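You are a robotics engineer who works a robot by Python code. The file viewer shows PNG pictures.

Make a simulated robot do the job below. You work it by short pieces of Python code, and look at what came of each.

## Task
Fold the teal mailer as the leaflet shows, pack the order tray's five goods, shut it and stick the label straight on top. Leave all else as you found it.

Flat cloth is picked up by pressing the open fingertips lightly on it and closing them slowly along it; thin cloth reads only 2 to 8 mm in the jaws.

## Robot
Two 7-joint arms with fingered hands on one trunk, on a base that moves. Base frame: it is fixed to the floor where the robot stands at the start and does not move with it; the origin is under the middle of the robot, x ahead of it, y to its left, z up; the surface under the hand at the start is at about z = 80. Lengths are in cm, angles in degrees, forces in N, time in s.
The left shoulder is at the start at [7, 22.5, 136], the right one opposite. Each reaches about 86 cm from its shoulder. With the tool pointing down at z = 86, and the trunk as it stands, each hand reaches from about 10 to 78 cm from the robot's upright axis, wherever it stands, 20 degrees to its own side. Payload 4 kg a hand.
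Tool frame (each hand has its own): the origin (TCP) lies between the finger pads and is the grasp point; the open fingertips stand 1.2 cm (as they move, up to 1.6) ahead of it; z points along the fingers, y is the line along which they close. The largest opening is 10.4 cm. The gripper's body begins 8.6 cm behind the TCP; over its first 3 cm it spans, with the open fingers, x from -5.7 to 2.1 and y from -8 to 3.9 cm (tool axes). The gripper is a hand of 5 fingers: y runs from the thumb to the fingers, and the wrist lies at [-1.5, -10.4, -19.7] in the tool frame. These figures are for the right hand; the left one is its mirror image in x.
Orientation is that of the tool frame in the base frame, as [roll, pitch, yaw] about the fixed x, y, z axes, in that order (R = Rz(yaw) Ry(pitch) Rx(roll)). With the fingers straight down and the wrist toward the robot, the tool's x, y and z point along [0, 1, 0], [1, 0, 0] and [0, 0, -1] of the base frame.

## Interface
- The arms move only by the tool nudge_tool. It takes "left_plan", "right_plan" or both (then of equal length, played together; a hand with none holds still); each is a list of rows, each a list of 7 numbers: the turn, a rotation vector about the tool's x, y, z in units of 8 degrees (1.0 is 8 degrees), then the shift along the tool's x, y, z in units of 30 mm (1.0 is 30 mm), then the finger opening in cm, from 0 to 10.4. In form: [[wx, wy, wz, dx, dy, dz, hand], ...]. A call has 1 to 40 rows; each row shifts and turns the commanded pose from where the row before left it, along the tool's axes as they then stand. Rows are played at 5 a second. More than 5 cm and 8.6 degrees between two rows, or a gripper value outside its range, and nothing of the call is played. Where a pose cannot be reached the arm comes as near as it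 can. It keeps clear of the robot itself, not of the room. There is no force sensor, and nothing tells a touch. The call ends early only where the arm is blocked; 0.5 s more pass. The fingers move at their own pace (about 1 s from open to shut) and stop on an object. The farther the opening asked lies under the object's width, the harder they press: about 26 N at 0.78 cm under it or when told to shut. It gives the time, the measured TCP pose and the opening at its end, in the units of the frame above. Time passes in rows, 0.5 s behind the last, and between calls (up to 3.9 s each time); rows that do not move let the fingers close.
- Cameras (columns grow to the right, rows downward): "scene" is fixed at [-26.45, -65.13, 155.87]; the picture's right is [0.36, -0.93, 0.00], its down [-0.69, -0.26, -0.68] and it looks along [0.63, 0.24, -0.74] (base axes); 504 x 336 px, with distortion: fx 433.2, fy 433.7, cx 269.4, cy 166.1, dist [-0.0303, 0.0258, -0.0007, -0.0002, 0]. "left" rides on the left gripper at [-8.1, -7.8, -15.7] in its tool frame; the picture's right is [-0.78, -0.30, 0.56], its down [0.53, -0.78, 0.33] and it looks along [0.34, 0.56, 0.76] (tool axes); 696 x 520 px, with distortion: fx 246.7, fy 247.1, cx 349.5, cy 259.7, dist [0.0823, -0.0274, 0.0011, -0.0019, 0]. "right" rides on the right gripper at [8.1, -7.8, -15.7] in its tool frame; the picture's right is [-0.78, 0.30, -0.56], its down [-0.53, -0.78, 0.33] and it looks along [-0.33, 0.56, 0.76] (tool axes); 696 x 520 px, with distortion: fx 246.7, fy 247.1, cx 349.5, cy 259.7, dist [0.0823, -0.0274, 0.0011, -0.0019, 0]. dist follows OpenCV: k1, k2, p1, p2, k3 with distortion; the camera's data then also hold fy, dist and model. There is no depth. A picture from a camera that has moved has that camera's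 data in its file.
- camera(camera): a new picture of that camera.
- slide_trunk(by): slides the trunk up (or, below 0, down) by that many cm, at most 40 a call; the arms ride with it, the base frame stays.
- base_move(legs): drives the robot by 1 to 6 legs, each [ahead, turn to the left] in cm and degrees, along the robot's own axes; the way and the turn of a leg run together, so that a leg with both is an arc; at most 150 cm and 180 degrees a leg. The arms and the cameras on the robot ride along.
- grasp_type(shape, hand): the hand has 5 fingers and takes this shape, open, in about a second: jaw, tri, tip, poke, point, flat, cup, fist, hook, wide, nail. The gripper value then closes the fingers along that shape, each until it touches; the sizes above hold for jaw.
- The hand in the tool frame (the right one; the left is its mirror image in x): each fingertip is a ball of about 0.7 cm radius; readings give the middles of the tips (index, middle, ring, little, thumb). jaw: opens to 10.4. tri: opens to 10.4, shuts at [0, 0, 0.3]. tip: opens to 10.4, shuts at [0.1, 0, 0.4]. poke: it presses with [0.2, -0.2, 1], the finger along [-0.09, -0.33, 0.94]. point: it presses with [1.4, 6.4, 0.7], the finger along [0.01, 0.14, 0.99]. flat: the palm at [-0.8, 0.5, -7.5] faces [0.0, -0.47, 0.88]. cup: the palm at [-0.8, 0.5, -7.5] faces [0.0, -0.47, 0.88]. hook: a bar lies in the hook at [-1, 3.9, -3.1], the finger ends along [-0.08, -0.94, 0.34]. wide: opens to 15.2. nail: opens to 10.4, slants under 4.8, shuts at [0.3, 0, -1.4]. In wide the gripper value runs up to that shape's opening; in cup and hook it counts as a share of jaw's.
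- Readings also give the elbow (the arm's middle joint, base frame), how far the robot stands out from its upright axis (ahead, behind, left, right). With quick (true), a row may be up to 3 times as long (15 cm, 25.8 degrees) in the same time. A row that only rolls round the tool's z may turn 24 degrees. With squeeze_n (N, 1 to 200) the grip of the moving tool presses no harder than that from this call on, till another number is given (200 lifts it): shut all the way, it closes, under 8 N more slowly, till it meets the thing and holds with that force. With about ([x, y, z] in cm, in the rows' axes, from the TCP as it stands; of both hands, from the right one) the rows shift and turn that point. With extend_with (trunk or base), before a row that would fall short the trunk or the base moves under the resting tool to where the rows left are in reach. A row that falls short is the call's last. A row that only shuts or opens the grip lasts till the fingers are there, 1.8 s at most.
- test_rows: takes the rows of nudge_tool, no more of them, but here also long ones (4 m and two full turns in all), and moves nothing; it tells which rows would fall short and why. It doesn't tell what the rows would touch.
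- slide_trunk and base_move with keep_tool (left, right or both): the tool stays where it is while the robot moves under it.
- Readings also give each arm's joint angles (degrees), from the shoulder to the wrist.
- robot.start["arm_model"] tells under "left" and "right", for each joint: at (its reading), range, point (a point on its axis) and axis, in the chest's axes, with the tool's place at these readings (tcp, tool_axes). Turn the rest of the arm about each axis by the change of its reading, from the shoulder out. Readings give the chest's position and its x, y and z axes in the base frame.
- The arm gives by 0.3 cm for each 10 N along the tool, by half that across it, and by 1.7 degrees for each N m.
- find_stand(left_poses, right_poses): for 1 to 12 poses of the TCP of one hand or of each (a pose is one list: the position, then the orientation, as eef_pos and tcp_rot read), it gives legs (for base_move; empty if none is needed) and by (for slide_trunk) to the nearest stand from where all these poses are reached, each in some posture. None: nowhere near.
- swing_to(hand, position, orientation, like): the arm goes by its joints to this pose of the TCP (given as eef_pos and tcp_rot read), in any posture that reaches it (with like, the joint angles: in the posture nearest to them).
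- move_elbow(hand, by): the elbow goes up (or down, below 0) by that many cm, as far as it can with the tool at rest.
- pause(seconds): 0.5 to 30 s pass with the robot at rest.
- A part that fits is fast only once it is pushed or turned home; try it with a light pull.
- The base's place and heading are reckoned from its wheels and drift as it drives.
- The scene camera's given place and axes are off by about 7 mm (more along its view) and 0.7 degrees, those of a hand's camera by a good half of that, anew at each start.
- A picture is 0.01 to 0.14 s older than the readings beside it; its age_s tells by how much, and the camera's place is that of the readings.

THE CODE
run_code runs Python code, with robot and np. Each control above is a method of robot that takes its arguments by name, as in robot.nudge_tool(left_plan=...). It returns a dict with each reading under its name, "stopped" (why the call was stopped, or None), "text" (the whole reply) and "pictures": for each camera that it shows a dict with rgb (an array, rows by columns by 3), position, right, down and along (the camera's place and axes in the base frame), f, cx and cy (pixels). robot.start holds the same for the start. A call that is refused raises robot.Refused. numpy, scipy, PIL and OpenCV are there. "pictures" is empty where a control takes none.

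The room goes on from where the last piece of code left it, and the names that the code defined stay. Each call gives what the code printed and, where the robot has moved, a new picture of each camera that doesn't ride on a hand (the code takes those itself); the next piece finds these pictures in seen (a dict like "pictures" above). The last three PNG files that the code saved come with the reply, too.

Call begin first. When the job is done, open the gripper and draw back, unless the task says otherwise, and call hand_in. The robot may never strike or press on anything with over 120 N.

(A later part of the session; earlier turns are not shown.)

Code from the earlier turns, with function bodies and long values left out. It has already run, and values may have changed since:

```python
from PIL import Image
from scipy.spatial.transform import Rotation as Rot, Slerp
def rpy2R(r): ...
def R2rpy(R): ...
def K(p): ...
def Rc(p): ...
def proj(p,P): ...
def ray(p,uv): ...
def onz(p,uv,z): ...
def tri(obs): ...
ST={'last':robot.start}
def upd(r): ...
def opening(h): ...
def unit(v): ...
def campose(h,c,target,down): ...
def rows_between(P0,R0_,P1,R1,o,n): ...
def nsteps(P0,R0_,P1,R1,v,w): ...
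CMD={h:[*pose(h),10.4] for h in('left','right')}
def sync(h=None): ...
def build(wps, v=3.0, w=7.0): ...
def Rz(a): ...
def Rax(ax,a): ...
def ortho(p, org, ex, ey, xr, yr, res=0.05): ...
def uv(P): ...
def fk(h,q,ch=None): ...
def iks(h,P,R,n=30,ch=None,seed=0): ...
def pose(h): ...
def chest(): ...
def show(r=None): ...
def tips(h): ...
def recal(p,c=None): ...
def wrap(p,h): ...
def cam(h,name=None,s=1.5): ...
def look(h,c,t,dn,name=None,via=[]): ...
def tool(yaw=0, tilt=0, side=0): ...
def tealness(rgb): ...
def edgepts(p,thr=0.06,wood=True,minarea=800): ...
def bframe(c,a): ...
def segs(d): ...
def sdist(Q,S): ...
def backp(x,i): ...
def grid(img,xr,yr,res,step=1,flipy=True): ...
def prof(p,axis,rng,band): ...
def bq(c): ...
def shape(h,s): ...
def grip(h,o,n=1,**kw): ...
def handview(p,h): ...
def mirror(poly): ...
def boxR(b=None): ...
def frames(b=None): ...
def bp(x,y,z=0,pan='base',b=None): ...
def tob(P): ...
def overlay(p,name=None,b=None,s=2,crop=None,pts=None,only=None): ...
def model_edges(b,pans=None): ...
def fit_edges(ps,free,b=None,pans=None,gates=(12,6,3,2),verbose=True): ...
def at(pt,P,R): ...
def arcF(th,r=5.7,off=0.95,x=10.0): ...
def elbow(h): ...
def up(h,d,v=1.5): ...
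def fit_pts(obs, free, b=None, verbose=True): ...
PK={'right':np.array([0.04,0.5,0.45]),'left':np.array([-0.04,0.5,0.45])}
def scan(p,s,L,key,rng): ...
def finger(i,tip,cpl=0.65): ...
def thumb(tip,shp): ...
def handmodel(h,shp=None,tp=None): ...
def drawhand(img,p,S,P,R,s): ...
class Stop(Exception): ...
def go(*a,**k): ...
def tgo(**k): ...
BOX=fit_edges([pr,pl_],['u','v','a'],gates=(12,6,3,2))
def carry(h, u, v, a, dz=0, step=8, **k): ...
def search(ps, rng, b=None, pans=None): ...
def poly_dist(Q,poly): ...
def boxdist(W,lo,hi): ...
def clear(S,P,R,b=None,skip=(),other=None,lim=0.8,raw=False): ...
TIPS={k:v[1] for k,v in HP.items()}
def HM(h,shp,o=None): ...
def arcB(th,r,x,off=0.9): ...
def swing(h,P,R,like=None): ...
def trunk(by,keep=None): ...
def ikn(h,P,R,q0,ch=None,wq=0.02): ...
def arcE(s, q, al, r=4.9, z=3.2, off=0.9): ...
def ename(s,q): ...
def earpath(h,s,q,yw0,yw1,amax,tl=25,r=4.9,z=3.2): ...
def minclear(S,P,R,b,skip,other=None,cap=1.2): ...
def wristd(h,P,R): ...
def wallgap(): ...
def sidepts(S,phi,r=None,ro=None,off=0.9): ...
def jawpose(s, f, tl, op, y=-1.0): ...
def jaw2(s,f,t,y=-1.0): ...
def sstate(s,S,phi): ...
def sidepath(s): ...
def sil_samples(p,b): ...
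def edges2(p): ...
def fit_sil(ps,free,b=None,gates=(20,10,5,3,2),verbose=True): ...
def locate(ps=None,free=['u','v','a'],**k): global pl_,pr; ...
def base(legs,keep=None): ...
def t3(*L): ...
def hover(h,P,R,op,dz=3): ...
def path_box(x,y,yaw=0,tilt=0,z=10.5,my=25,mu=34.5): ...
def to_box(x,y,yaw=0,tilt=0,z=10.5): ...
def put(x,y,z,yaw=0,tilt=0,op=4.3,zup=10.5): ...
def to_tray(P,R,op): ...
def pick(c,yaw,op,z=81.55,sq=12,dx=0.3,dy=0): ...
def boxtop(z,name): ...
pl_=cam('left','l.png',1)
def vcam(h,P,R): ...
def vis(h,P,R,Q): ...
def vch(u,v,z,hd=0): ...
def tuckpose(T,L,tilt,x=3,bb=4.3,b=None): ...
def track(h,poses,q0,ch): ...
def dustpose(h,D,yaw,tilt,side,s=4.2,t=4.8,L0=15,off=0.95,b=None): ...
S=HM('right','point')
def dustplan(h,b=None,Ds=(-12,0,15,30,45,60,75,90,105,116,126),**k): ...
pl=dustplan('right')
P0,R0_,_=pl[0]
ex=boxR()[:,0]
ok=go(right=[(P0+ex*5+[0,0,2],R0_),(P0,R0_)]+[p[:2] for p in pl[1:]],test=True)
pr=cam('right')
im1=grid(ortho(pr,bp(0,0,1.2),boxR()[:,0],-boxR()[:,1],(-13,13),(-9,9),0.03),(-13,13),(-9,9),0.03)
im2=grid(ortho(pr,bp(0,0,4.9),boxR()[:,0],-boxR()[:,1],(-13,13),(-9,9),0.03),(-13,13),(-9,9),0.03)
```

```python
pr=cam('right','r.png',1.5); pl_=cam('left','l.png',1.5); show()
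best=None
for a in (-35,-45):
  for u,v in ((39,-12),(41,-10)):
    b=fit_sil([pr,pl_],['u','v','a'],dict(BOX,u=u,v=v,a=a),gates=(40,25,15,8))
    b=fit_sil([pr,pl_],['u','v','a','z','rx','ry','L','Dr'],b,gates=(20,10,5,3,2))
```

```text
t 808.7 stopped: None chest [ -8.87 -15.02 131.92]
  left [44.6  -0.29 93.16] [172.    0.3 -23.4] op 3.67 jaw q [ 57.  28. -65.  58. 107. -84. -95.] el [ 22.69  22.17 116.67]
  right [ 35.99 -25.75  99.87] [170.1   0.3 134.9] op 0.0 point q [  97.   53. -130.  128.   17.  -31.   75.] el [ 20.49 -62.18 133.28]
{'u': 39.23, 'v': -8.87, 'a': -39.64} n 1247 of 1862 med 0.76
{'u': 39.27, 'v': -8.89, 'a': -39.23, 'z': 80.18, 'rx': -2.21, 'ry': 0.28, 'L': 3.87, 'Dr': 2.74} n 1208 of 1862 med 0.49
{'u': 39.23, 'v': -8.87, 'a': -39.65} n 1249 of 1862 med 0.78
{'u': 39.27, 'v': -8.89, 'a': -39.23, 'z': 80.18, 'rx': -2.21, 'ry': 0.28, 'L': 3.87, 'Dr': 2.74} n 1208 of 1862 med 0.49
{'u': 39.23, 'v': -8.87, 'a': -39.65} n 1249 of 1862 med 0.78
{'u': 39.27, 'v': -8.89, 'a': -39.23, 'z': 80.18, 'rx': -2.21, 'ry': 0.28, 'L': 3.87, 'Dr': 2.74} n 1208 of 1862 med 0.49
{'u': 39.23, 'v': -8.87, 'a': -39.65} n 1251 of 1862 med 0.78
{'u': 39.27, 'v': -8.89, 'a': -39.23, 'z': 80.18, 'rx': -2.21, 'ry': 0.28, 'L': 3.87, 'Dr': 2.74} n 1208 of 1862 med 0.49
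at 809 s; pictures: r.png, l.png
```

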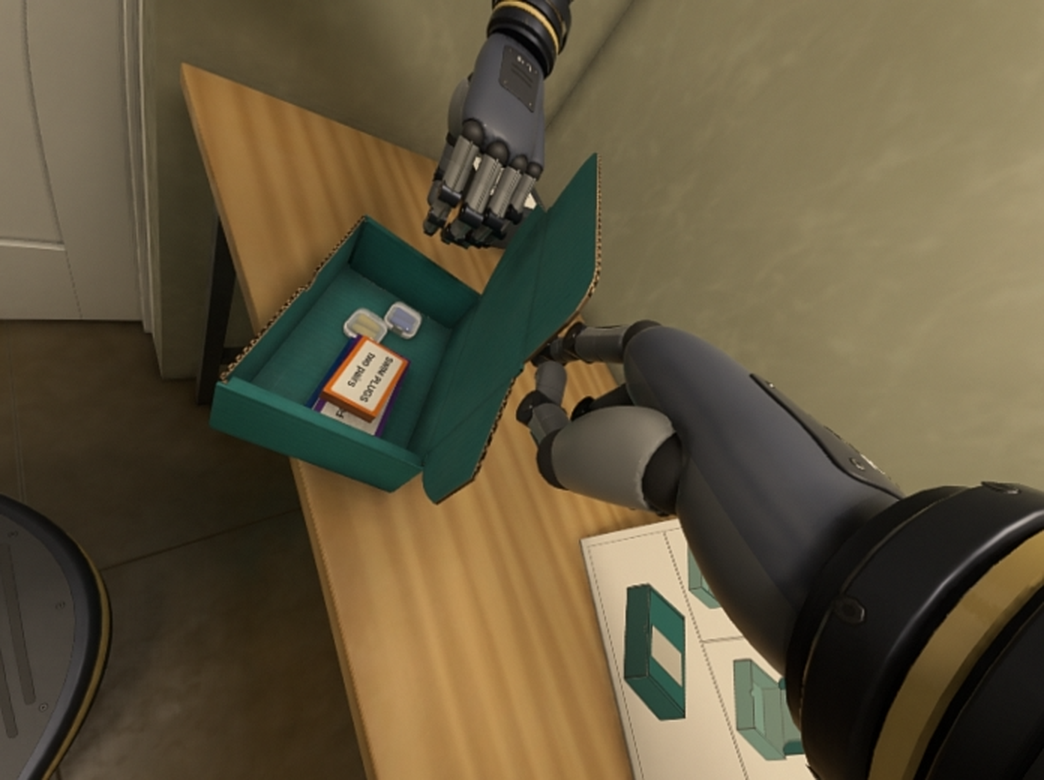

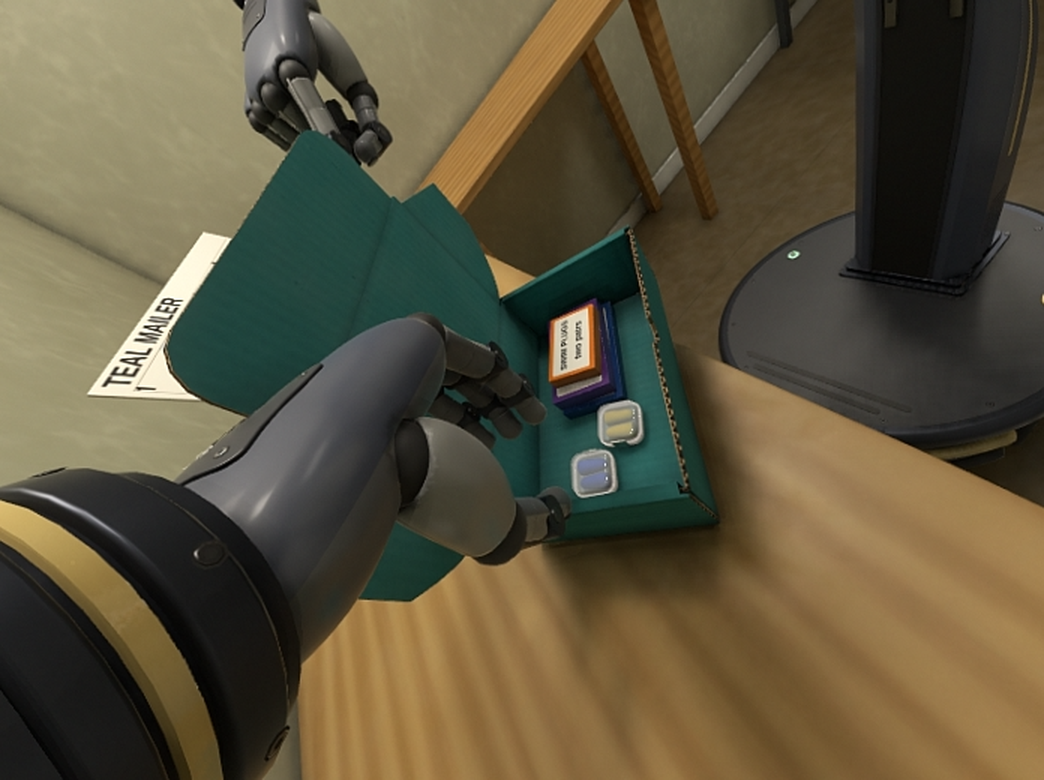

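```python
BOX.update(fit_sil([pr,pl_],['u','v','a','B','L','Dr','T'],dict(BOX,u=39.25,v=-8.9,a=-39.4,B=88),gates=(10,5,3,2)))
for h in ('left','right'): print(h,clear(handmodel(h),*pose(h),lim=3))
from scipy.spatial.transform import Slerp
def pathclear(h,wps,S=None,b=None,skip=(),lim=0.8,other=True,step=1.0):
    S=handmodel(h) if S is None else S; P0,R0=CMD[h][:2]; o='left' if h=='right' else 'right'; oth=(handmodel(o),*pose(o)) if other else None
    worst={}
    for j,w in enumerate(wps if isinstance(wps,list) else [wps]):
        P1=P0 if w[0] is None else np.array(w[0],float); R1=R0 if w[1] is None else w[1]
        n=int(max(np.linalg.norm(P1-P0)/step,np.degrees(Rot.from_matrix(R0.T@R1).magnitude())/(4*step)))+1; sl=Slerp([0,1],Rot.from_matrix([R0,R1]))
        for t in np.linspace(0,1,n+1)[1:]:
            for k,(d,nm) in clear(S,P0+(P1-P0)*t,sl(t).as_matrix(),b,skip=skip,other=oth,raw=True).items():
                if k in('hand','leaflet','wall','printer'): d-=1.5
                if d<worst.get(k,(lim,))[0]: worst[k]=(round(float(d),1),nm,round(j+t,1))
        P0,R0=P1,R1
    return worst
def sgo(h,wps,lim=0.5,skip=(),S=None,**k):
    w=pathclear(h,wps,S=S,skip=skip,lim=lim)
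    if w: raise Stop('too close '+str(w))
    return tgo(**{h:wps},**k)
print(pathclear('right',(CMD['right'][0]+boxR()@[5,2,2],None),lim=3))
A=BOX['a']; P=bp(-10.95,-2.5,5.0); R=tool(A-75,8)
print(pathclear('left',[(CMD['left'][0]+boxR()@[0,-3,0],None),(P+[0,0,6],R),(P,R)],lim=2))
```

```text
{'u': 39.28, 'v': -8.95, 'a': -39.42, 'B': 90.27, 'L': 1.63, 'Dr': 2.51, 'T': 2.16} n 1183 of 1862 med 0.48
left L:lit2.2 T:lit2.2 Dl:lit2.3
right L:itip0.3 T:itip0.2 Dr:itip1.2
{'L': (0.9, 'itip', np.float64(0.2)), 'T': (0.7, 'itip', np.float64(0.2)), 'Dr': (1.4, 'itip', np.float64(0.2))}
{'Sl': (0.8, 'ltip', np.float64(3.0)), 'Ml': (0.2, 'ltip', np.float64(3.0)), 'eFl': (1.2, 'ttip', np.float64(3.0)), 'Il': (0.2, 'ltip', np.float64(3.0)), 'eBl': (1.0, 'ltip', np.float64(3.0))}
at 809 s; pictures: none, as the robot has not moved
```

```python
sgo('right',[(CMD['right'][0]+boxR()@[5,2,2],None),(CMD['right'][0]+boxR()@[12,2,3],None)],lim=0.1,v=1.5)
A=locate(); P=bp(-10.95,-2.5,5.0); R=tool(A-85,8)
sgo('left',[(CMD['left'][0]+boxR()@[0,-3,0],None),(P+[0,0,6],R),(P+[0,0,3],R)],v=2)
sgo('left',(P,R),lim=0.1,v=1)
grip('left',0.2,2,squeeze_n=14)
A=locate(); show()
carry('left',46,-13,-12)
A=locate(); overlay(pr,'r.png',s=1.2); overlay(pl_,'l.png',s=1.2)
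```

```text
right at [ 29.92 -36.33 102.96] err [-0.01  0.21 -0.04] rot err 0.3 op 9.6
{'u': 39.4, 'v': -9.04, 'a': -39.27} n 1079 of 1840 med 0.34
left at [44.28  0.76 87.93] err [-0.11 -0.26 -0.19] rot err 0.6 op 3.67
left at [44.45  0.77 84.81] err [ 0.05 -0.25 -0.31] rot err 0.4 op 3.67
{'u': 39.59, 'v': -9.15, 'a': -37.44} n 998 of 1605 med 0.92
t 815.6 stopped: None chest [ -8.88 -15.04 131.18]
  left [44.4   0.9  84.95] [172.2   0.3 -34.5] op 0.57 jaw q [  57.   16.  -68.   33.  104.  -90. -118.] el [ 24.95  15.7  114.25]
  right [ 30.05 -36.48 102.8 ] [170.1   0.1 134.9] op 9.6 point q [ 106.   87. -132.  138.   53.  -27.   23.] el [  3.35 -70.27 130.66]
left at [46.05 -2.   84.99] err [ 0.08 -0.24 -0.13] rot err 0.4 op 0.34
{'u': 46.99, 'v': -12.99, 'a': -7.79} n 862 of 1551 med 0.58
at 819 s; pictures: scene, r.png, l.png
```

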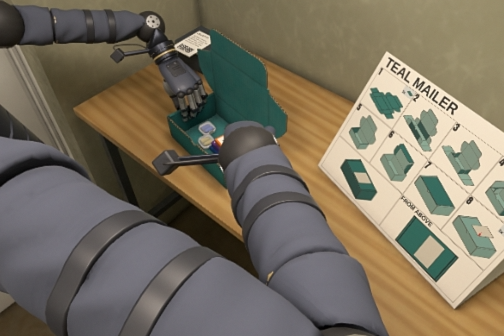

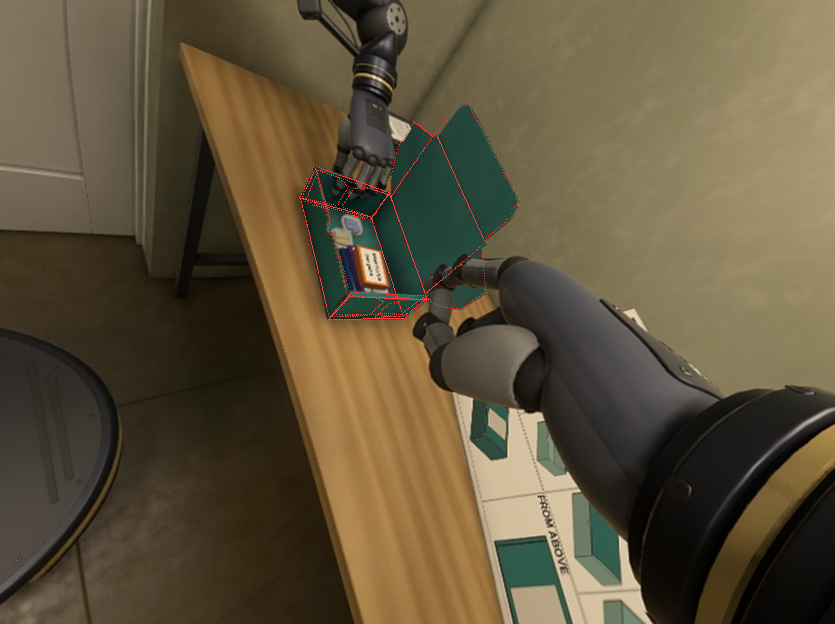

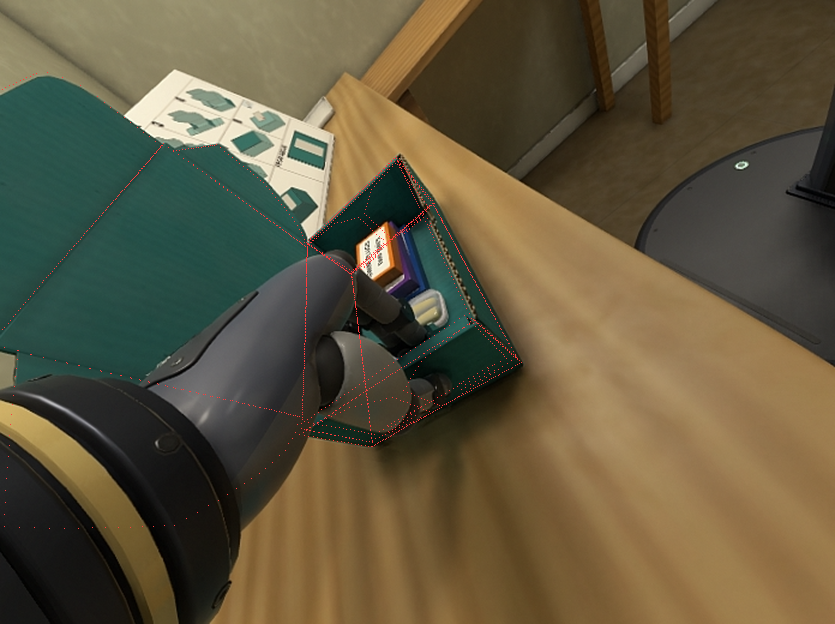

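```python
carry('left',45,-11,-15)
grip('left',3.5,2,squeeze_n=200); up('left',6)
A=locate()
sgo('left',[(bp(-11,-4,14),tool(A-80,10)),(bp(-12,-4,17),tool(A-50,10))],v=2.5)
A=locate(free=['u','v','a','B','L','Dr','Dl','T'])
def top(p,z,res=0.03): return grid(ortho(p,bp(0,0,z),boxR()[:,0],-boxR()[:,1],(-13,13),(-9,9),res),(-13,13),(-9,9),res)
Image.fromarray(np.vstack([top(pl_,1.2),top(pl_,4.9)])).save('a.png'); overlay(pl_,'l.png',s=1.3)
```

```text
left at [45.4   0.23 85.07] err [ 0.   -0.04 -0.05] rot err 0.3 op 0.28
{'u': 46.3, 'v': -10.89, 'a': -7.57} n 930 of 1743 med 0.48
left at [44.    1.39 97.02] err [ 0.08 -0.14 -0.1 ] rot err 0.4 op 3.55
{'u': 45.94, 'v': -10.81, 'a': -8.52, 'B': 77.81, 'L': 17.11, 'Dr': 43.45, 'Dl': 4.88, 'T': -2.44} n 1005 of 1598 med 0.32
at 825 s; pictures: scene, a.png, l.png
```

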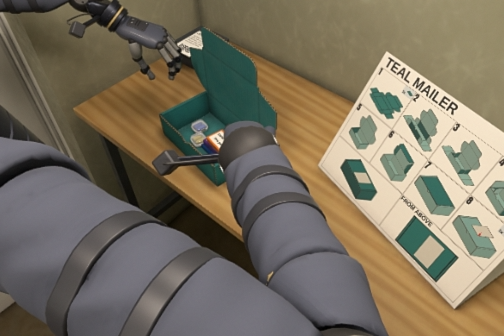

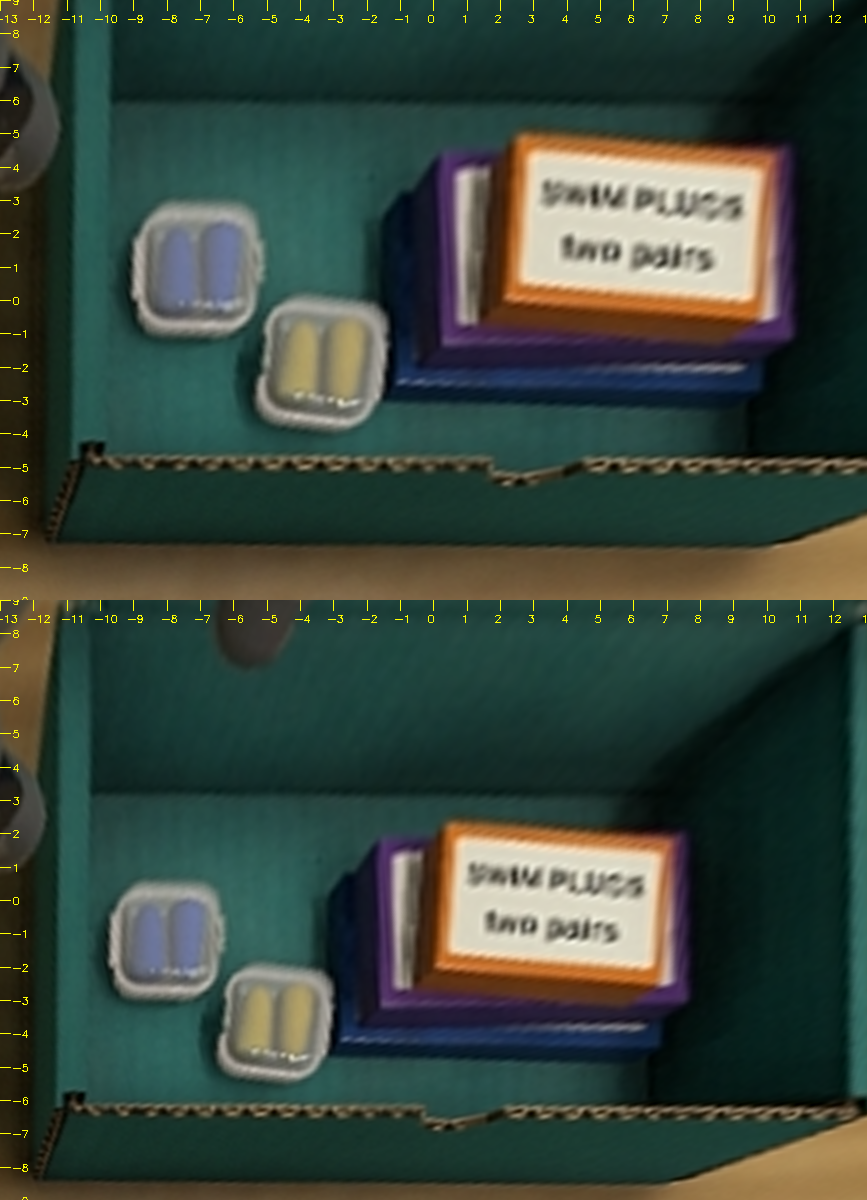

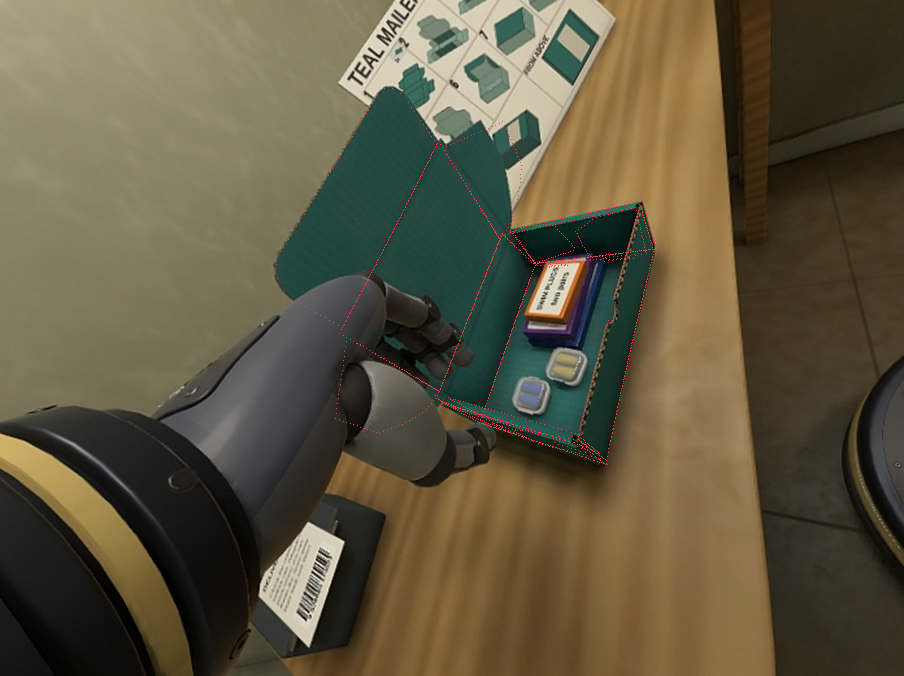

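```python
BOX.update(B=88,L=0,Dr=2,Dl=0,T=0); A=locate([pr,pl_]); 
GOODS=[([-9,-1.1,0],[-5.2,2.9,1.7]),([-5.3,-3.8,0],[-1.4,0.1,1.7]),([-1.5,-2.9,0],[9.6,3.4,1.6]),([-1.2,-2.4,0],[8.8,3.0,3.6]),([0.1,-2.4,0],[7.4,2.4,5.0])]
def gclear(S,P,R,b=None):
    b=b or BOX; W=(S[:,:3]@R.T+P-[b['u'],b['v'],b['z']])@boxR(b)
    return min((boxdist(W,lo,hi)-S[:,3]).min() for lo,hi in GOODS)
def holdsearch(h,spots,yaws,tilts,sides,states,n=8):
    S=HM(h,'poke'); res=[]
    for x,y in spots:
      for yaw in yaws:
        for tilt in tilts:
          for side in sides:
            R=tool(BOX['a']+yaw,tilt,side); P,_=at(PK[h],bp(x,y,0.85),R)
            g=gclear(S,P,R)
            if g<0.2: continue
            m=min(minclear(S,P,R,dict(BOX,**st),[('base',[0]),('table',[0])],cap=2) for st in states)
            res.append((round(min(m,g),2),round(m,2),round(g,2),x,y,yaw,tilt,side))
    res.sort(reverse=True); 
    for r in res[:n]: print([float(a) for a in r])
holdsearch('left',[(-3.4,2.2),(-3.4,3.2)],(-60,-40,-20,0),(5,15,25),(-10,0,10),[dict(L=22,Dr=30),dict(Dr=126)])
print()
holdsearch('right',[(-3.4,2.2),(-3.4,3.2),(0,-4.8),(4,-4.8),(1,5),(5,5)],(-20,0,20,45,70,90),(0,12,25),(-15,0,15),[dict(L=22,Dl=30,Dr=85),dict(Dl=126,Dr=85)])
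```

```text
{'u': 45.9, 'v': -10.81, 'a': -8.57} n 869 of 1598 med 0.58
[0.78, 0.84, 0.78, -3.4, 2.2, 0.0, 5.0, -10.0]
[0.46, 0.83, 0.46, -3.4, 2.2, 0.0, 5.0, 0.0]
[0.44, 0.85, 0.44, -3.4, 3.2, 0.0, 15.0, -10.0]
[0.44, 0.51, 0.44, -3.4, 3.2, -20.0, 15.0, -10.0]
[0.38, 0.38, 0.68, -3.4, 2.2, -20.0, 5.0, 0.0]
[0.36, 0.92, 0.36, -3.4, 2.2, -20.0, 15.0, -10.0]
[0.36, 0.85, 0.36, -3.4, 2.2, 0.0, 15.0, -10.0]
[0.33, 1.19, 0.33, -3.4, 3.2, 0.0, 15.0, 0.0]

[0.23, 0.23, 0.37, -3.4, 2.2, 20.0, 0.0, -15.0]
[0.21, 0.27, 0.21, -3.4, 3.2, 0.0, 12.0, -15.0]
[0.03, 0.03, 0.57, -3.4, 2.2, 0.0, 0.0, -15.0]
[-0.4, -0.4, 0.57, -3.4, 2.2, -20.0, 0.0, -15.0]
[-0.7, -0.7, 0.47, 4.0, -4.8, 20.0, 25.0, 0.0]
[-0.7, -0.7, 0.47, 0.0, -4.8, 20.0, 25.0, 0.0]
[-0.71, -0.71, 0.72, -3.4, 3.2, 20.0, 0.0, -15.0]
[-0.71, -0.71, 0.61, -3.4, 3.2, 0.0, 0.0, -15.0]
at 825 s; pictures: none, as the robot has not moved
```

```python
shape('left','poke'); sync('left')
def holdpose(h,x,y,z,yaw,tilt,side): return at(PK[h],bp(x,y,z),tool(BOX['a']+yaw,tilt,side))
HL=lambda z,dx=0,dy=0: holdpose('left',-3.4+dx,2.2+dy,z,-5,6,-10)
sgo('left',[HL(13,-3,-2),HL(9),HL(4)],v=2)
upd(robot.pause(seconds=0.5)); sync('left')
A=locate(); overlay(pl_,'l.png',s=1.3,pts=np.array([bp(-3.4,2.2,0.1)]))
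print(pathclear('left',HL(0.85),skip=[('base',[0]),('table',[0])]),gclear(handmodel('left'),*HL(0.1)))
go(left=HL(2),v=0.7); go(left=HL(0.1),v=0.4)
show()
pl=dustplan('right',L0=18); P0,R0_,_=pl[0]; ex=boxR()[:,0]; ey=boxR()[:,1]
wp=[(P0+ex*7-ey*6+[0,0,5],R0_),(P0+ex*6+[0,0,1],R0_),(P0+ex*3+ey*0.5,R0_),(P0+ey*0.5,R0_)]
print(pathclear('right',wp,lim=1))
go(right=wp+[p[:2] for p in pl[1:]],test=True)
```

```text
left at [48.02 -7.61 84.44] err [-0.06 -0.06 -0.06] rot err 0.2 op 0.01
{'u': 45.89, 'v': -10.96, 'a': -8.9} n 1163 of 2676 med 0.32
{} -0.3689863596677232
left at [48.32 -7.58 82.66] err [0.23 0.12 0.16] rot err 0.3 op 0.01
left at [48.09 -7.64 80.95] err [0.01 0.06 0.35] rot err 0.2 op 0.01
t 833.7 stopped: None chest [ -9.09 -15.17 131.13]
  left [48.09 -7.64 80.95] [174.   10.1  76.3] op 0.01 poke q [ 33.  24. -62.  79.  19. -39.  47.] el [ 14.44  20.18 105.98]
  right [ 30.   -36.55 102.97] [170.1   0.2 134.8] op 9.6 point q [ 106.   87. -132.  138.   53.  -27.   23.] el [  3.13 -70.11 130.86]
{}
TEST every row is in reach
at 834 s; pictures: scene, l.png
```

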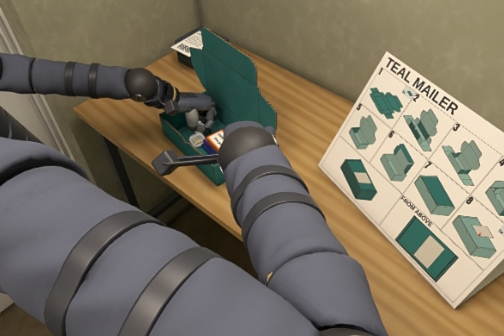

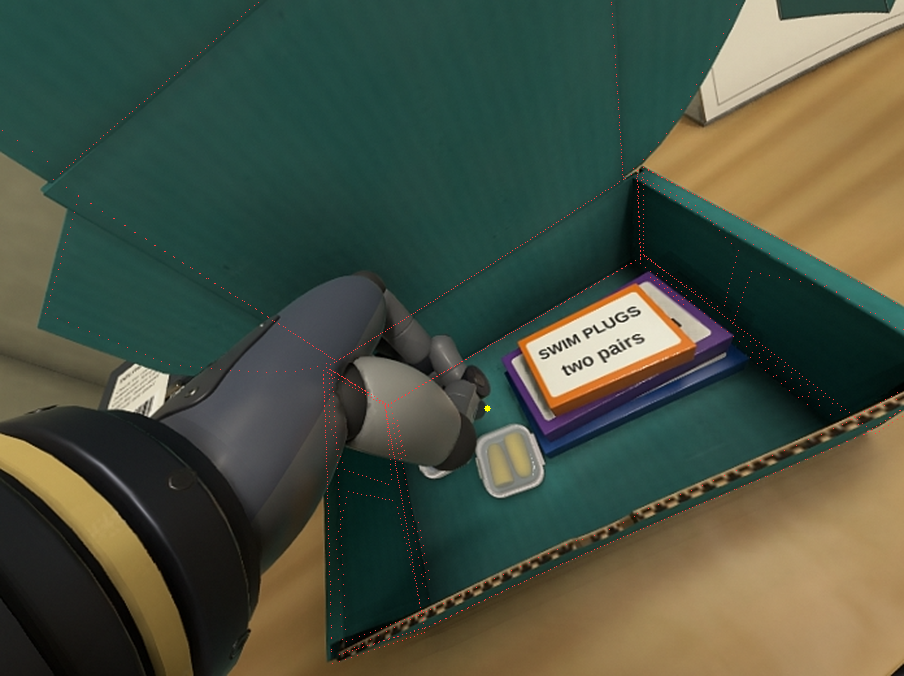

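```python
up('left',-0.25,v=0.3)
go(right=wp,v=2)
go(right=[p[:2] for p in pl[1:5]],v=0.6,w=3)
B0=dict(BOX); BOX.update(Dr=30,L=15)
A=locate(free=['u','v','a','L','Dr']); overlay(pr,'r.png',s=1.3); overlay(pl_,'l.png',s=1.3); show(); print(tob(tips('right')[0]))
```

```text
right at [ 52.1  -31.7   88.77] err [0.18 0.14 0.06] rot err 0.2 op 9.6
right at [ 45.74 -30.79  88.22] err [ 0.12 -0.29 -0.12] rot err 0.6 op 9.6
{'u': 46.29, 'v': -10.95, 'a': -8.82, 'L': 15.15, 'Dr': 59.95} n 1317 of 2786 med 0.38
t 841.4 stopped: None chest [ -9.23 -15.12 131.17]
  left [48.18 -7.65 81.25] [173.5  10.   76.2] op 0.01 poke q [ 34.  25. -63.  80.  19. -39.  48.] el [ 14.79  20.63 106.08]
  right [ 45.74 -30.79  88.22] [153.9  -6.9 147.7] op 9.6 point q [ 38.  50. -67.  82. 137. -26. -80.] el [ 14.25 -61.24 113.68]
[14.15  3.71 10.95]
at 841 s; pictures: scene, r.png, l.png
```

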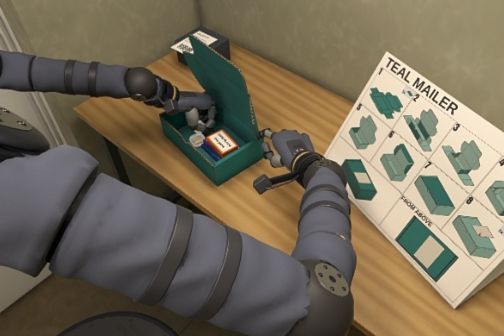

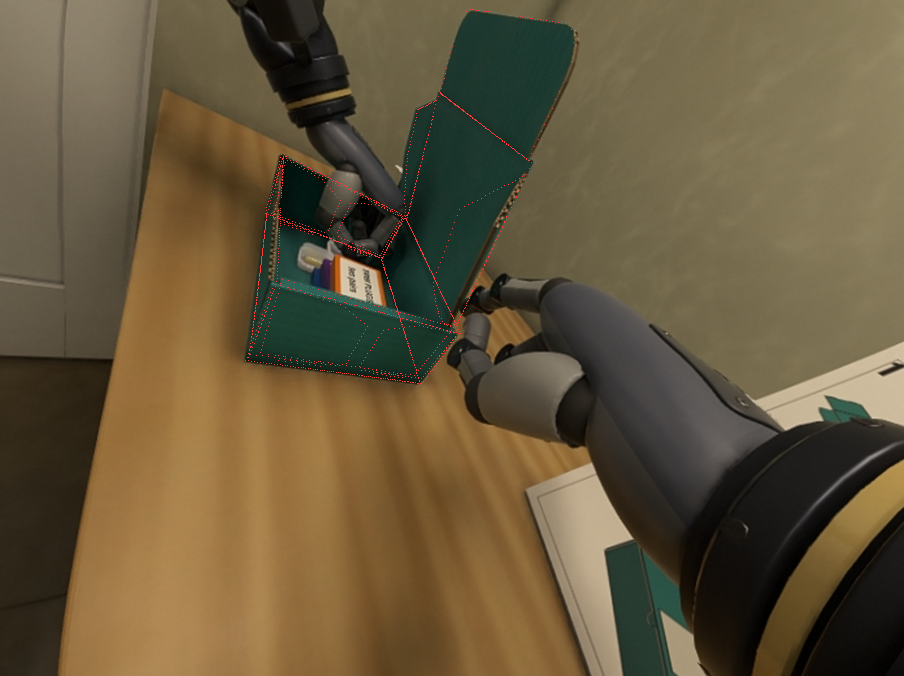

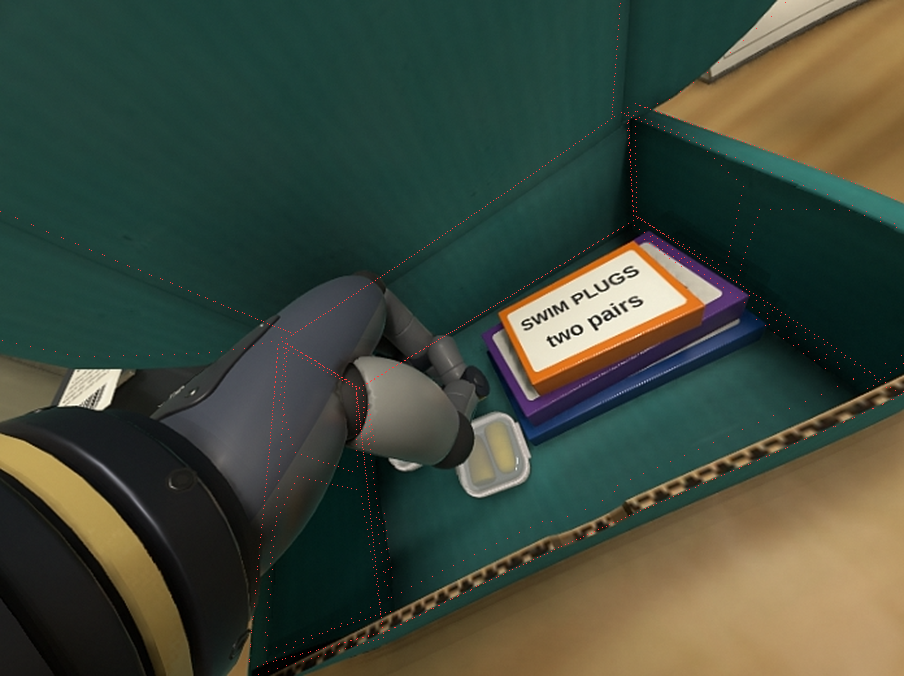

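```python
BOX.update(u=B0['u'],v=B0['v'],a=B0['a'],Dr=25)
BOX.update(fit_sil([pr,pl_],['B','L','T']))
ps=cam('scene')
print(tob(pr['position']),ST['last']['right_fingertips'])
overlay(pr,'r.png',s=4,crop=(270,100,470,320),pts=tips('right')[[0,4]],only=['Dr','L','Mr'])
overlay(ps,'s.png',s=5,crop=(150,20,330,200),pts=tips('right')[[0,4]],only=['Dr','L','Mr'])
```

```text
{'B': 96.18, 'L': 1.68, 'T': 4.53} n 1348 of 2786 med 0.41
[29.39 -8.98 19.51] [[1.43, 6.19, 0.03], [-1.03, -0.68, -5.74], [-2.55, -1.0, -6.31], [-3.71, -1.02, -6.64], [1.67, 3.15, -2.7]]
at 841 s; pictures: r.png, s.png
```

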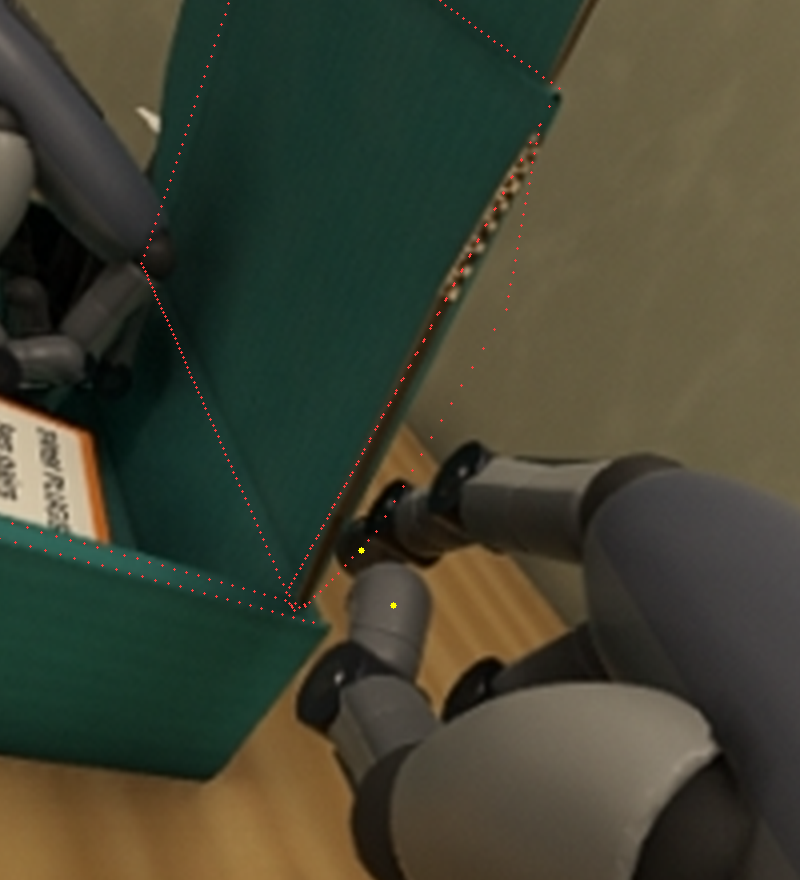

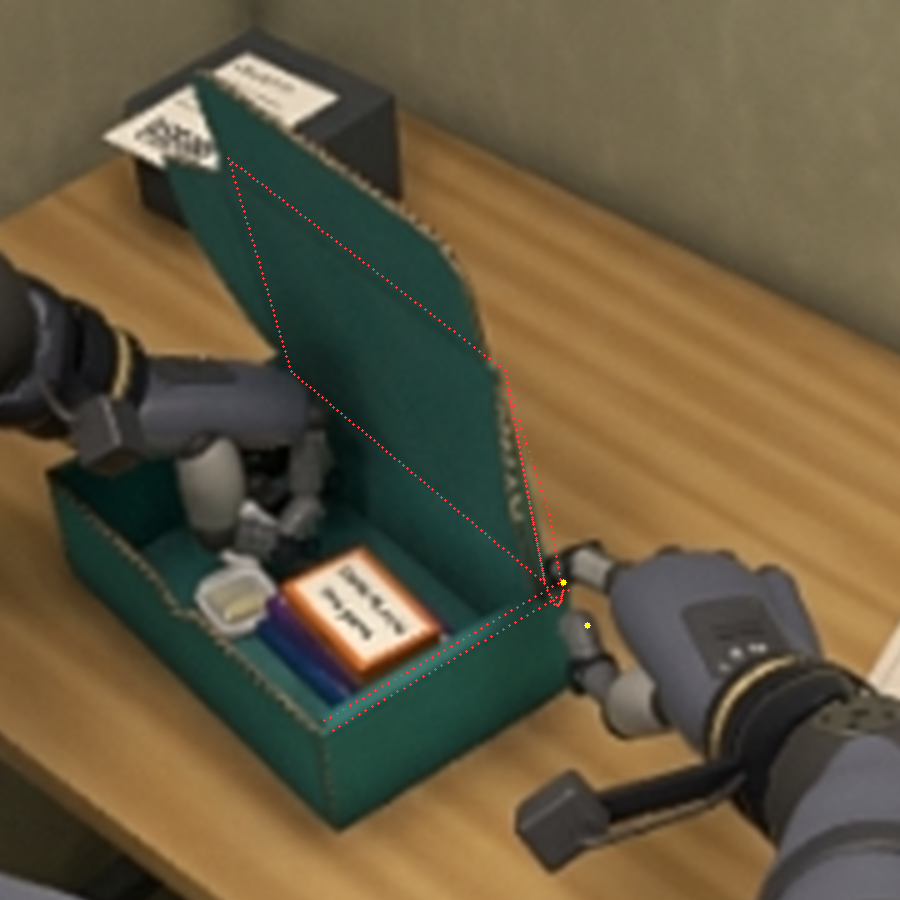

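```python
BOX.update(B=88,L=0,T=0)
go(right=[p[:2] for p in pl[5:8]],v=0.6,w=3)
BOX.update(Dr=88)
pr=cam('right'); pl_=cam('left'); ps=cam('scene')
overlay(pr,'r.png',s=3,crop=(200,60,500,330),pts=tips('right')[[0,4]],only=['Dr','L','Mr'])
overlay(pl_,'l.png',s=1.3,only=['Dr','L','Mr']);overlay(ps,'s.png',s=5,crop=(150,20,330,200),pts=tips('right')[[0,4]],only=['Dr','L','Mr'])
print(tob(tips('right')[0]))
```

```text
right at [ 44.27 -27.45  88.89] err [-0.13 -0.06 -0.21] rot err 0.3 op 0.01
[11.11  3.02 11.47]
at 843 s; pictures: scene, r.png, l.png, s.png
```

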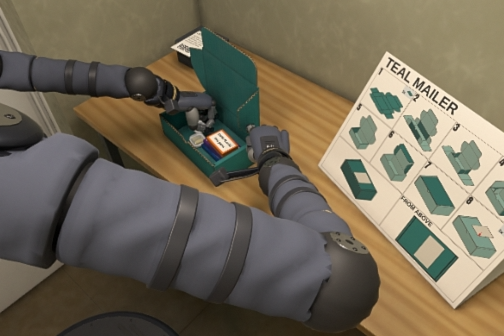

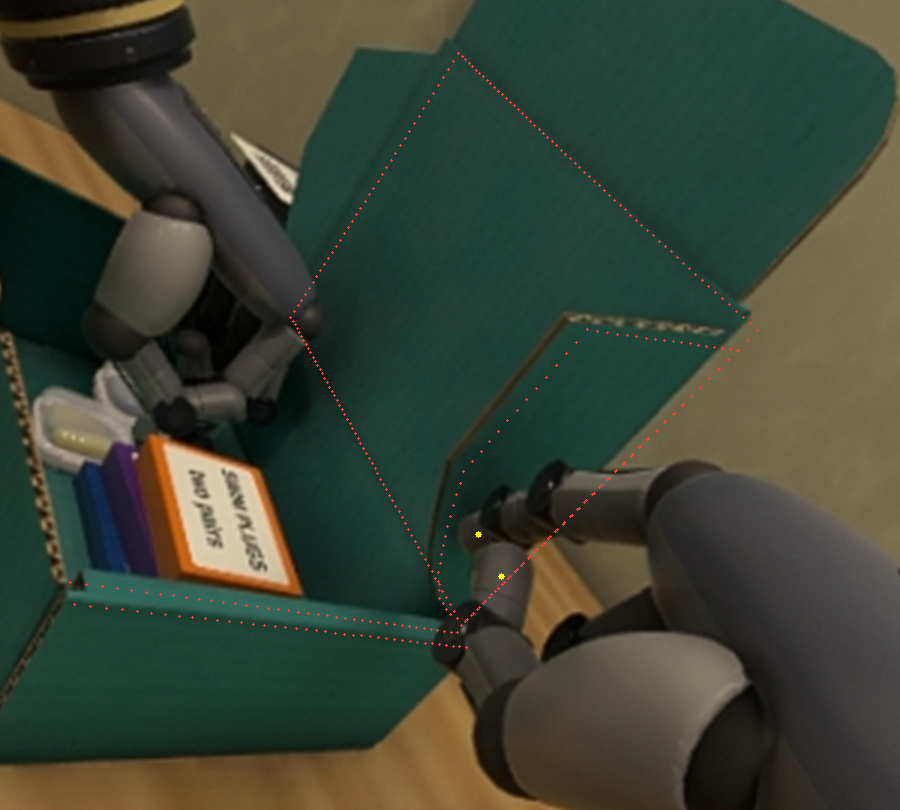

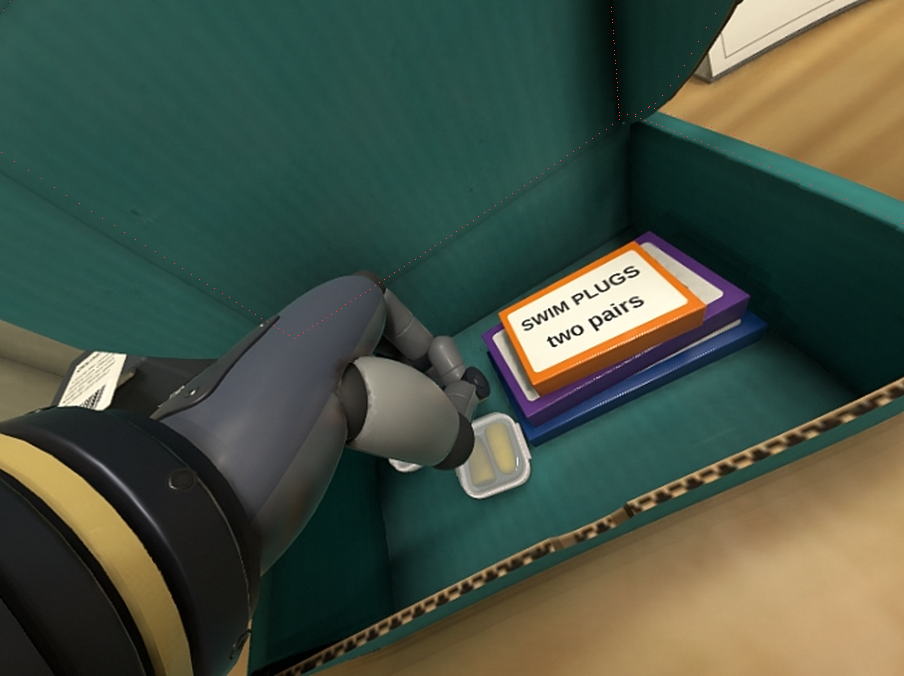

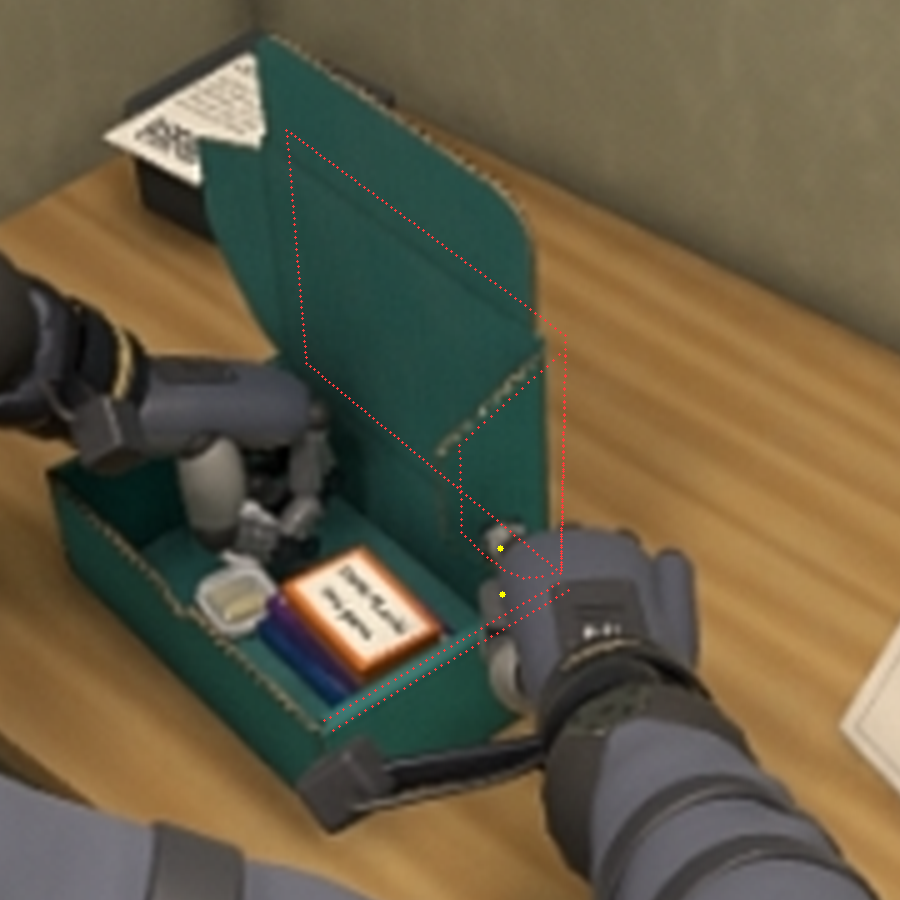

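```python
go(right=[p[:2] for p in pl[8:]],v=0.5,w=3)
BOX.update(Dr=124,L=-4)
pr=cam('right'); overlay(pr,'a.png',s=3,crop=(200,60,500,330),pts=tips('right')[[0,4]],only=['Dr','L','Mr']); print(tob(tips('right')[0]))
go(right=[pl[8][:2],pl[7][:2],(pl[7][0]+ex*4,pl[7][1])],v=0.8,w=3)
BOX.update(Dr=82,L=0)
pr=cam('right'); pl_=cam('left')
overlay(pr,'r.png',s=3,crop=(150,40,450,310),pts=tips('right')[[0,4]],only=['Dr','L','Mr'])
overlay(pl_,'l.png',s=3,crop=(400,0,696,200),only=['Dr','L','Mr'])
```

```text
right at [ 45.52 -24.61  89.64] err [ 0.09  0.03 -0.15] rot err 0.2 op 9.61
[ 8.49  4.51 12.16]
right at [ 43.87 -31.28  88.97] err [ 0.08  0.06 -0.13] rot err 0.7 op 0.01
at 848 s; pictures: scene, a.png, r.png, l.png
```

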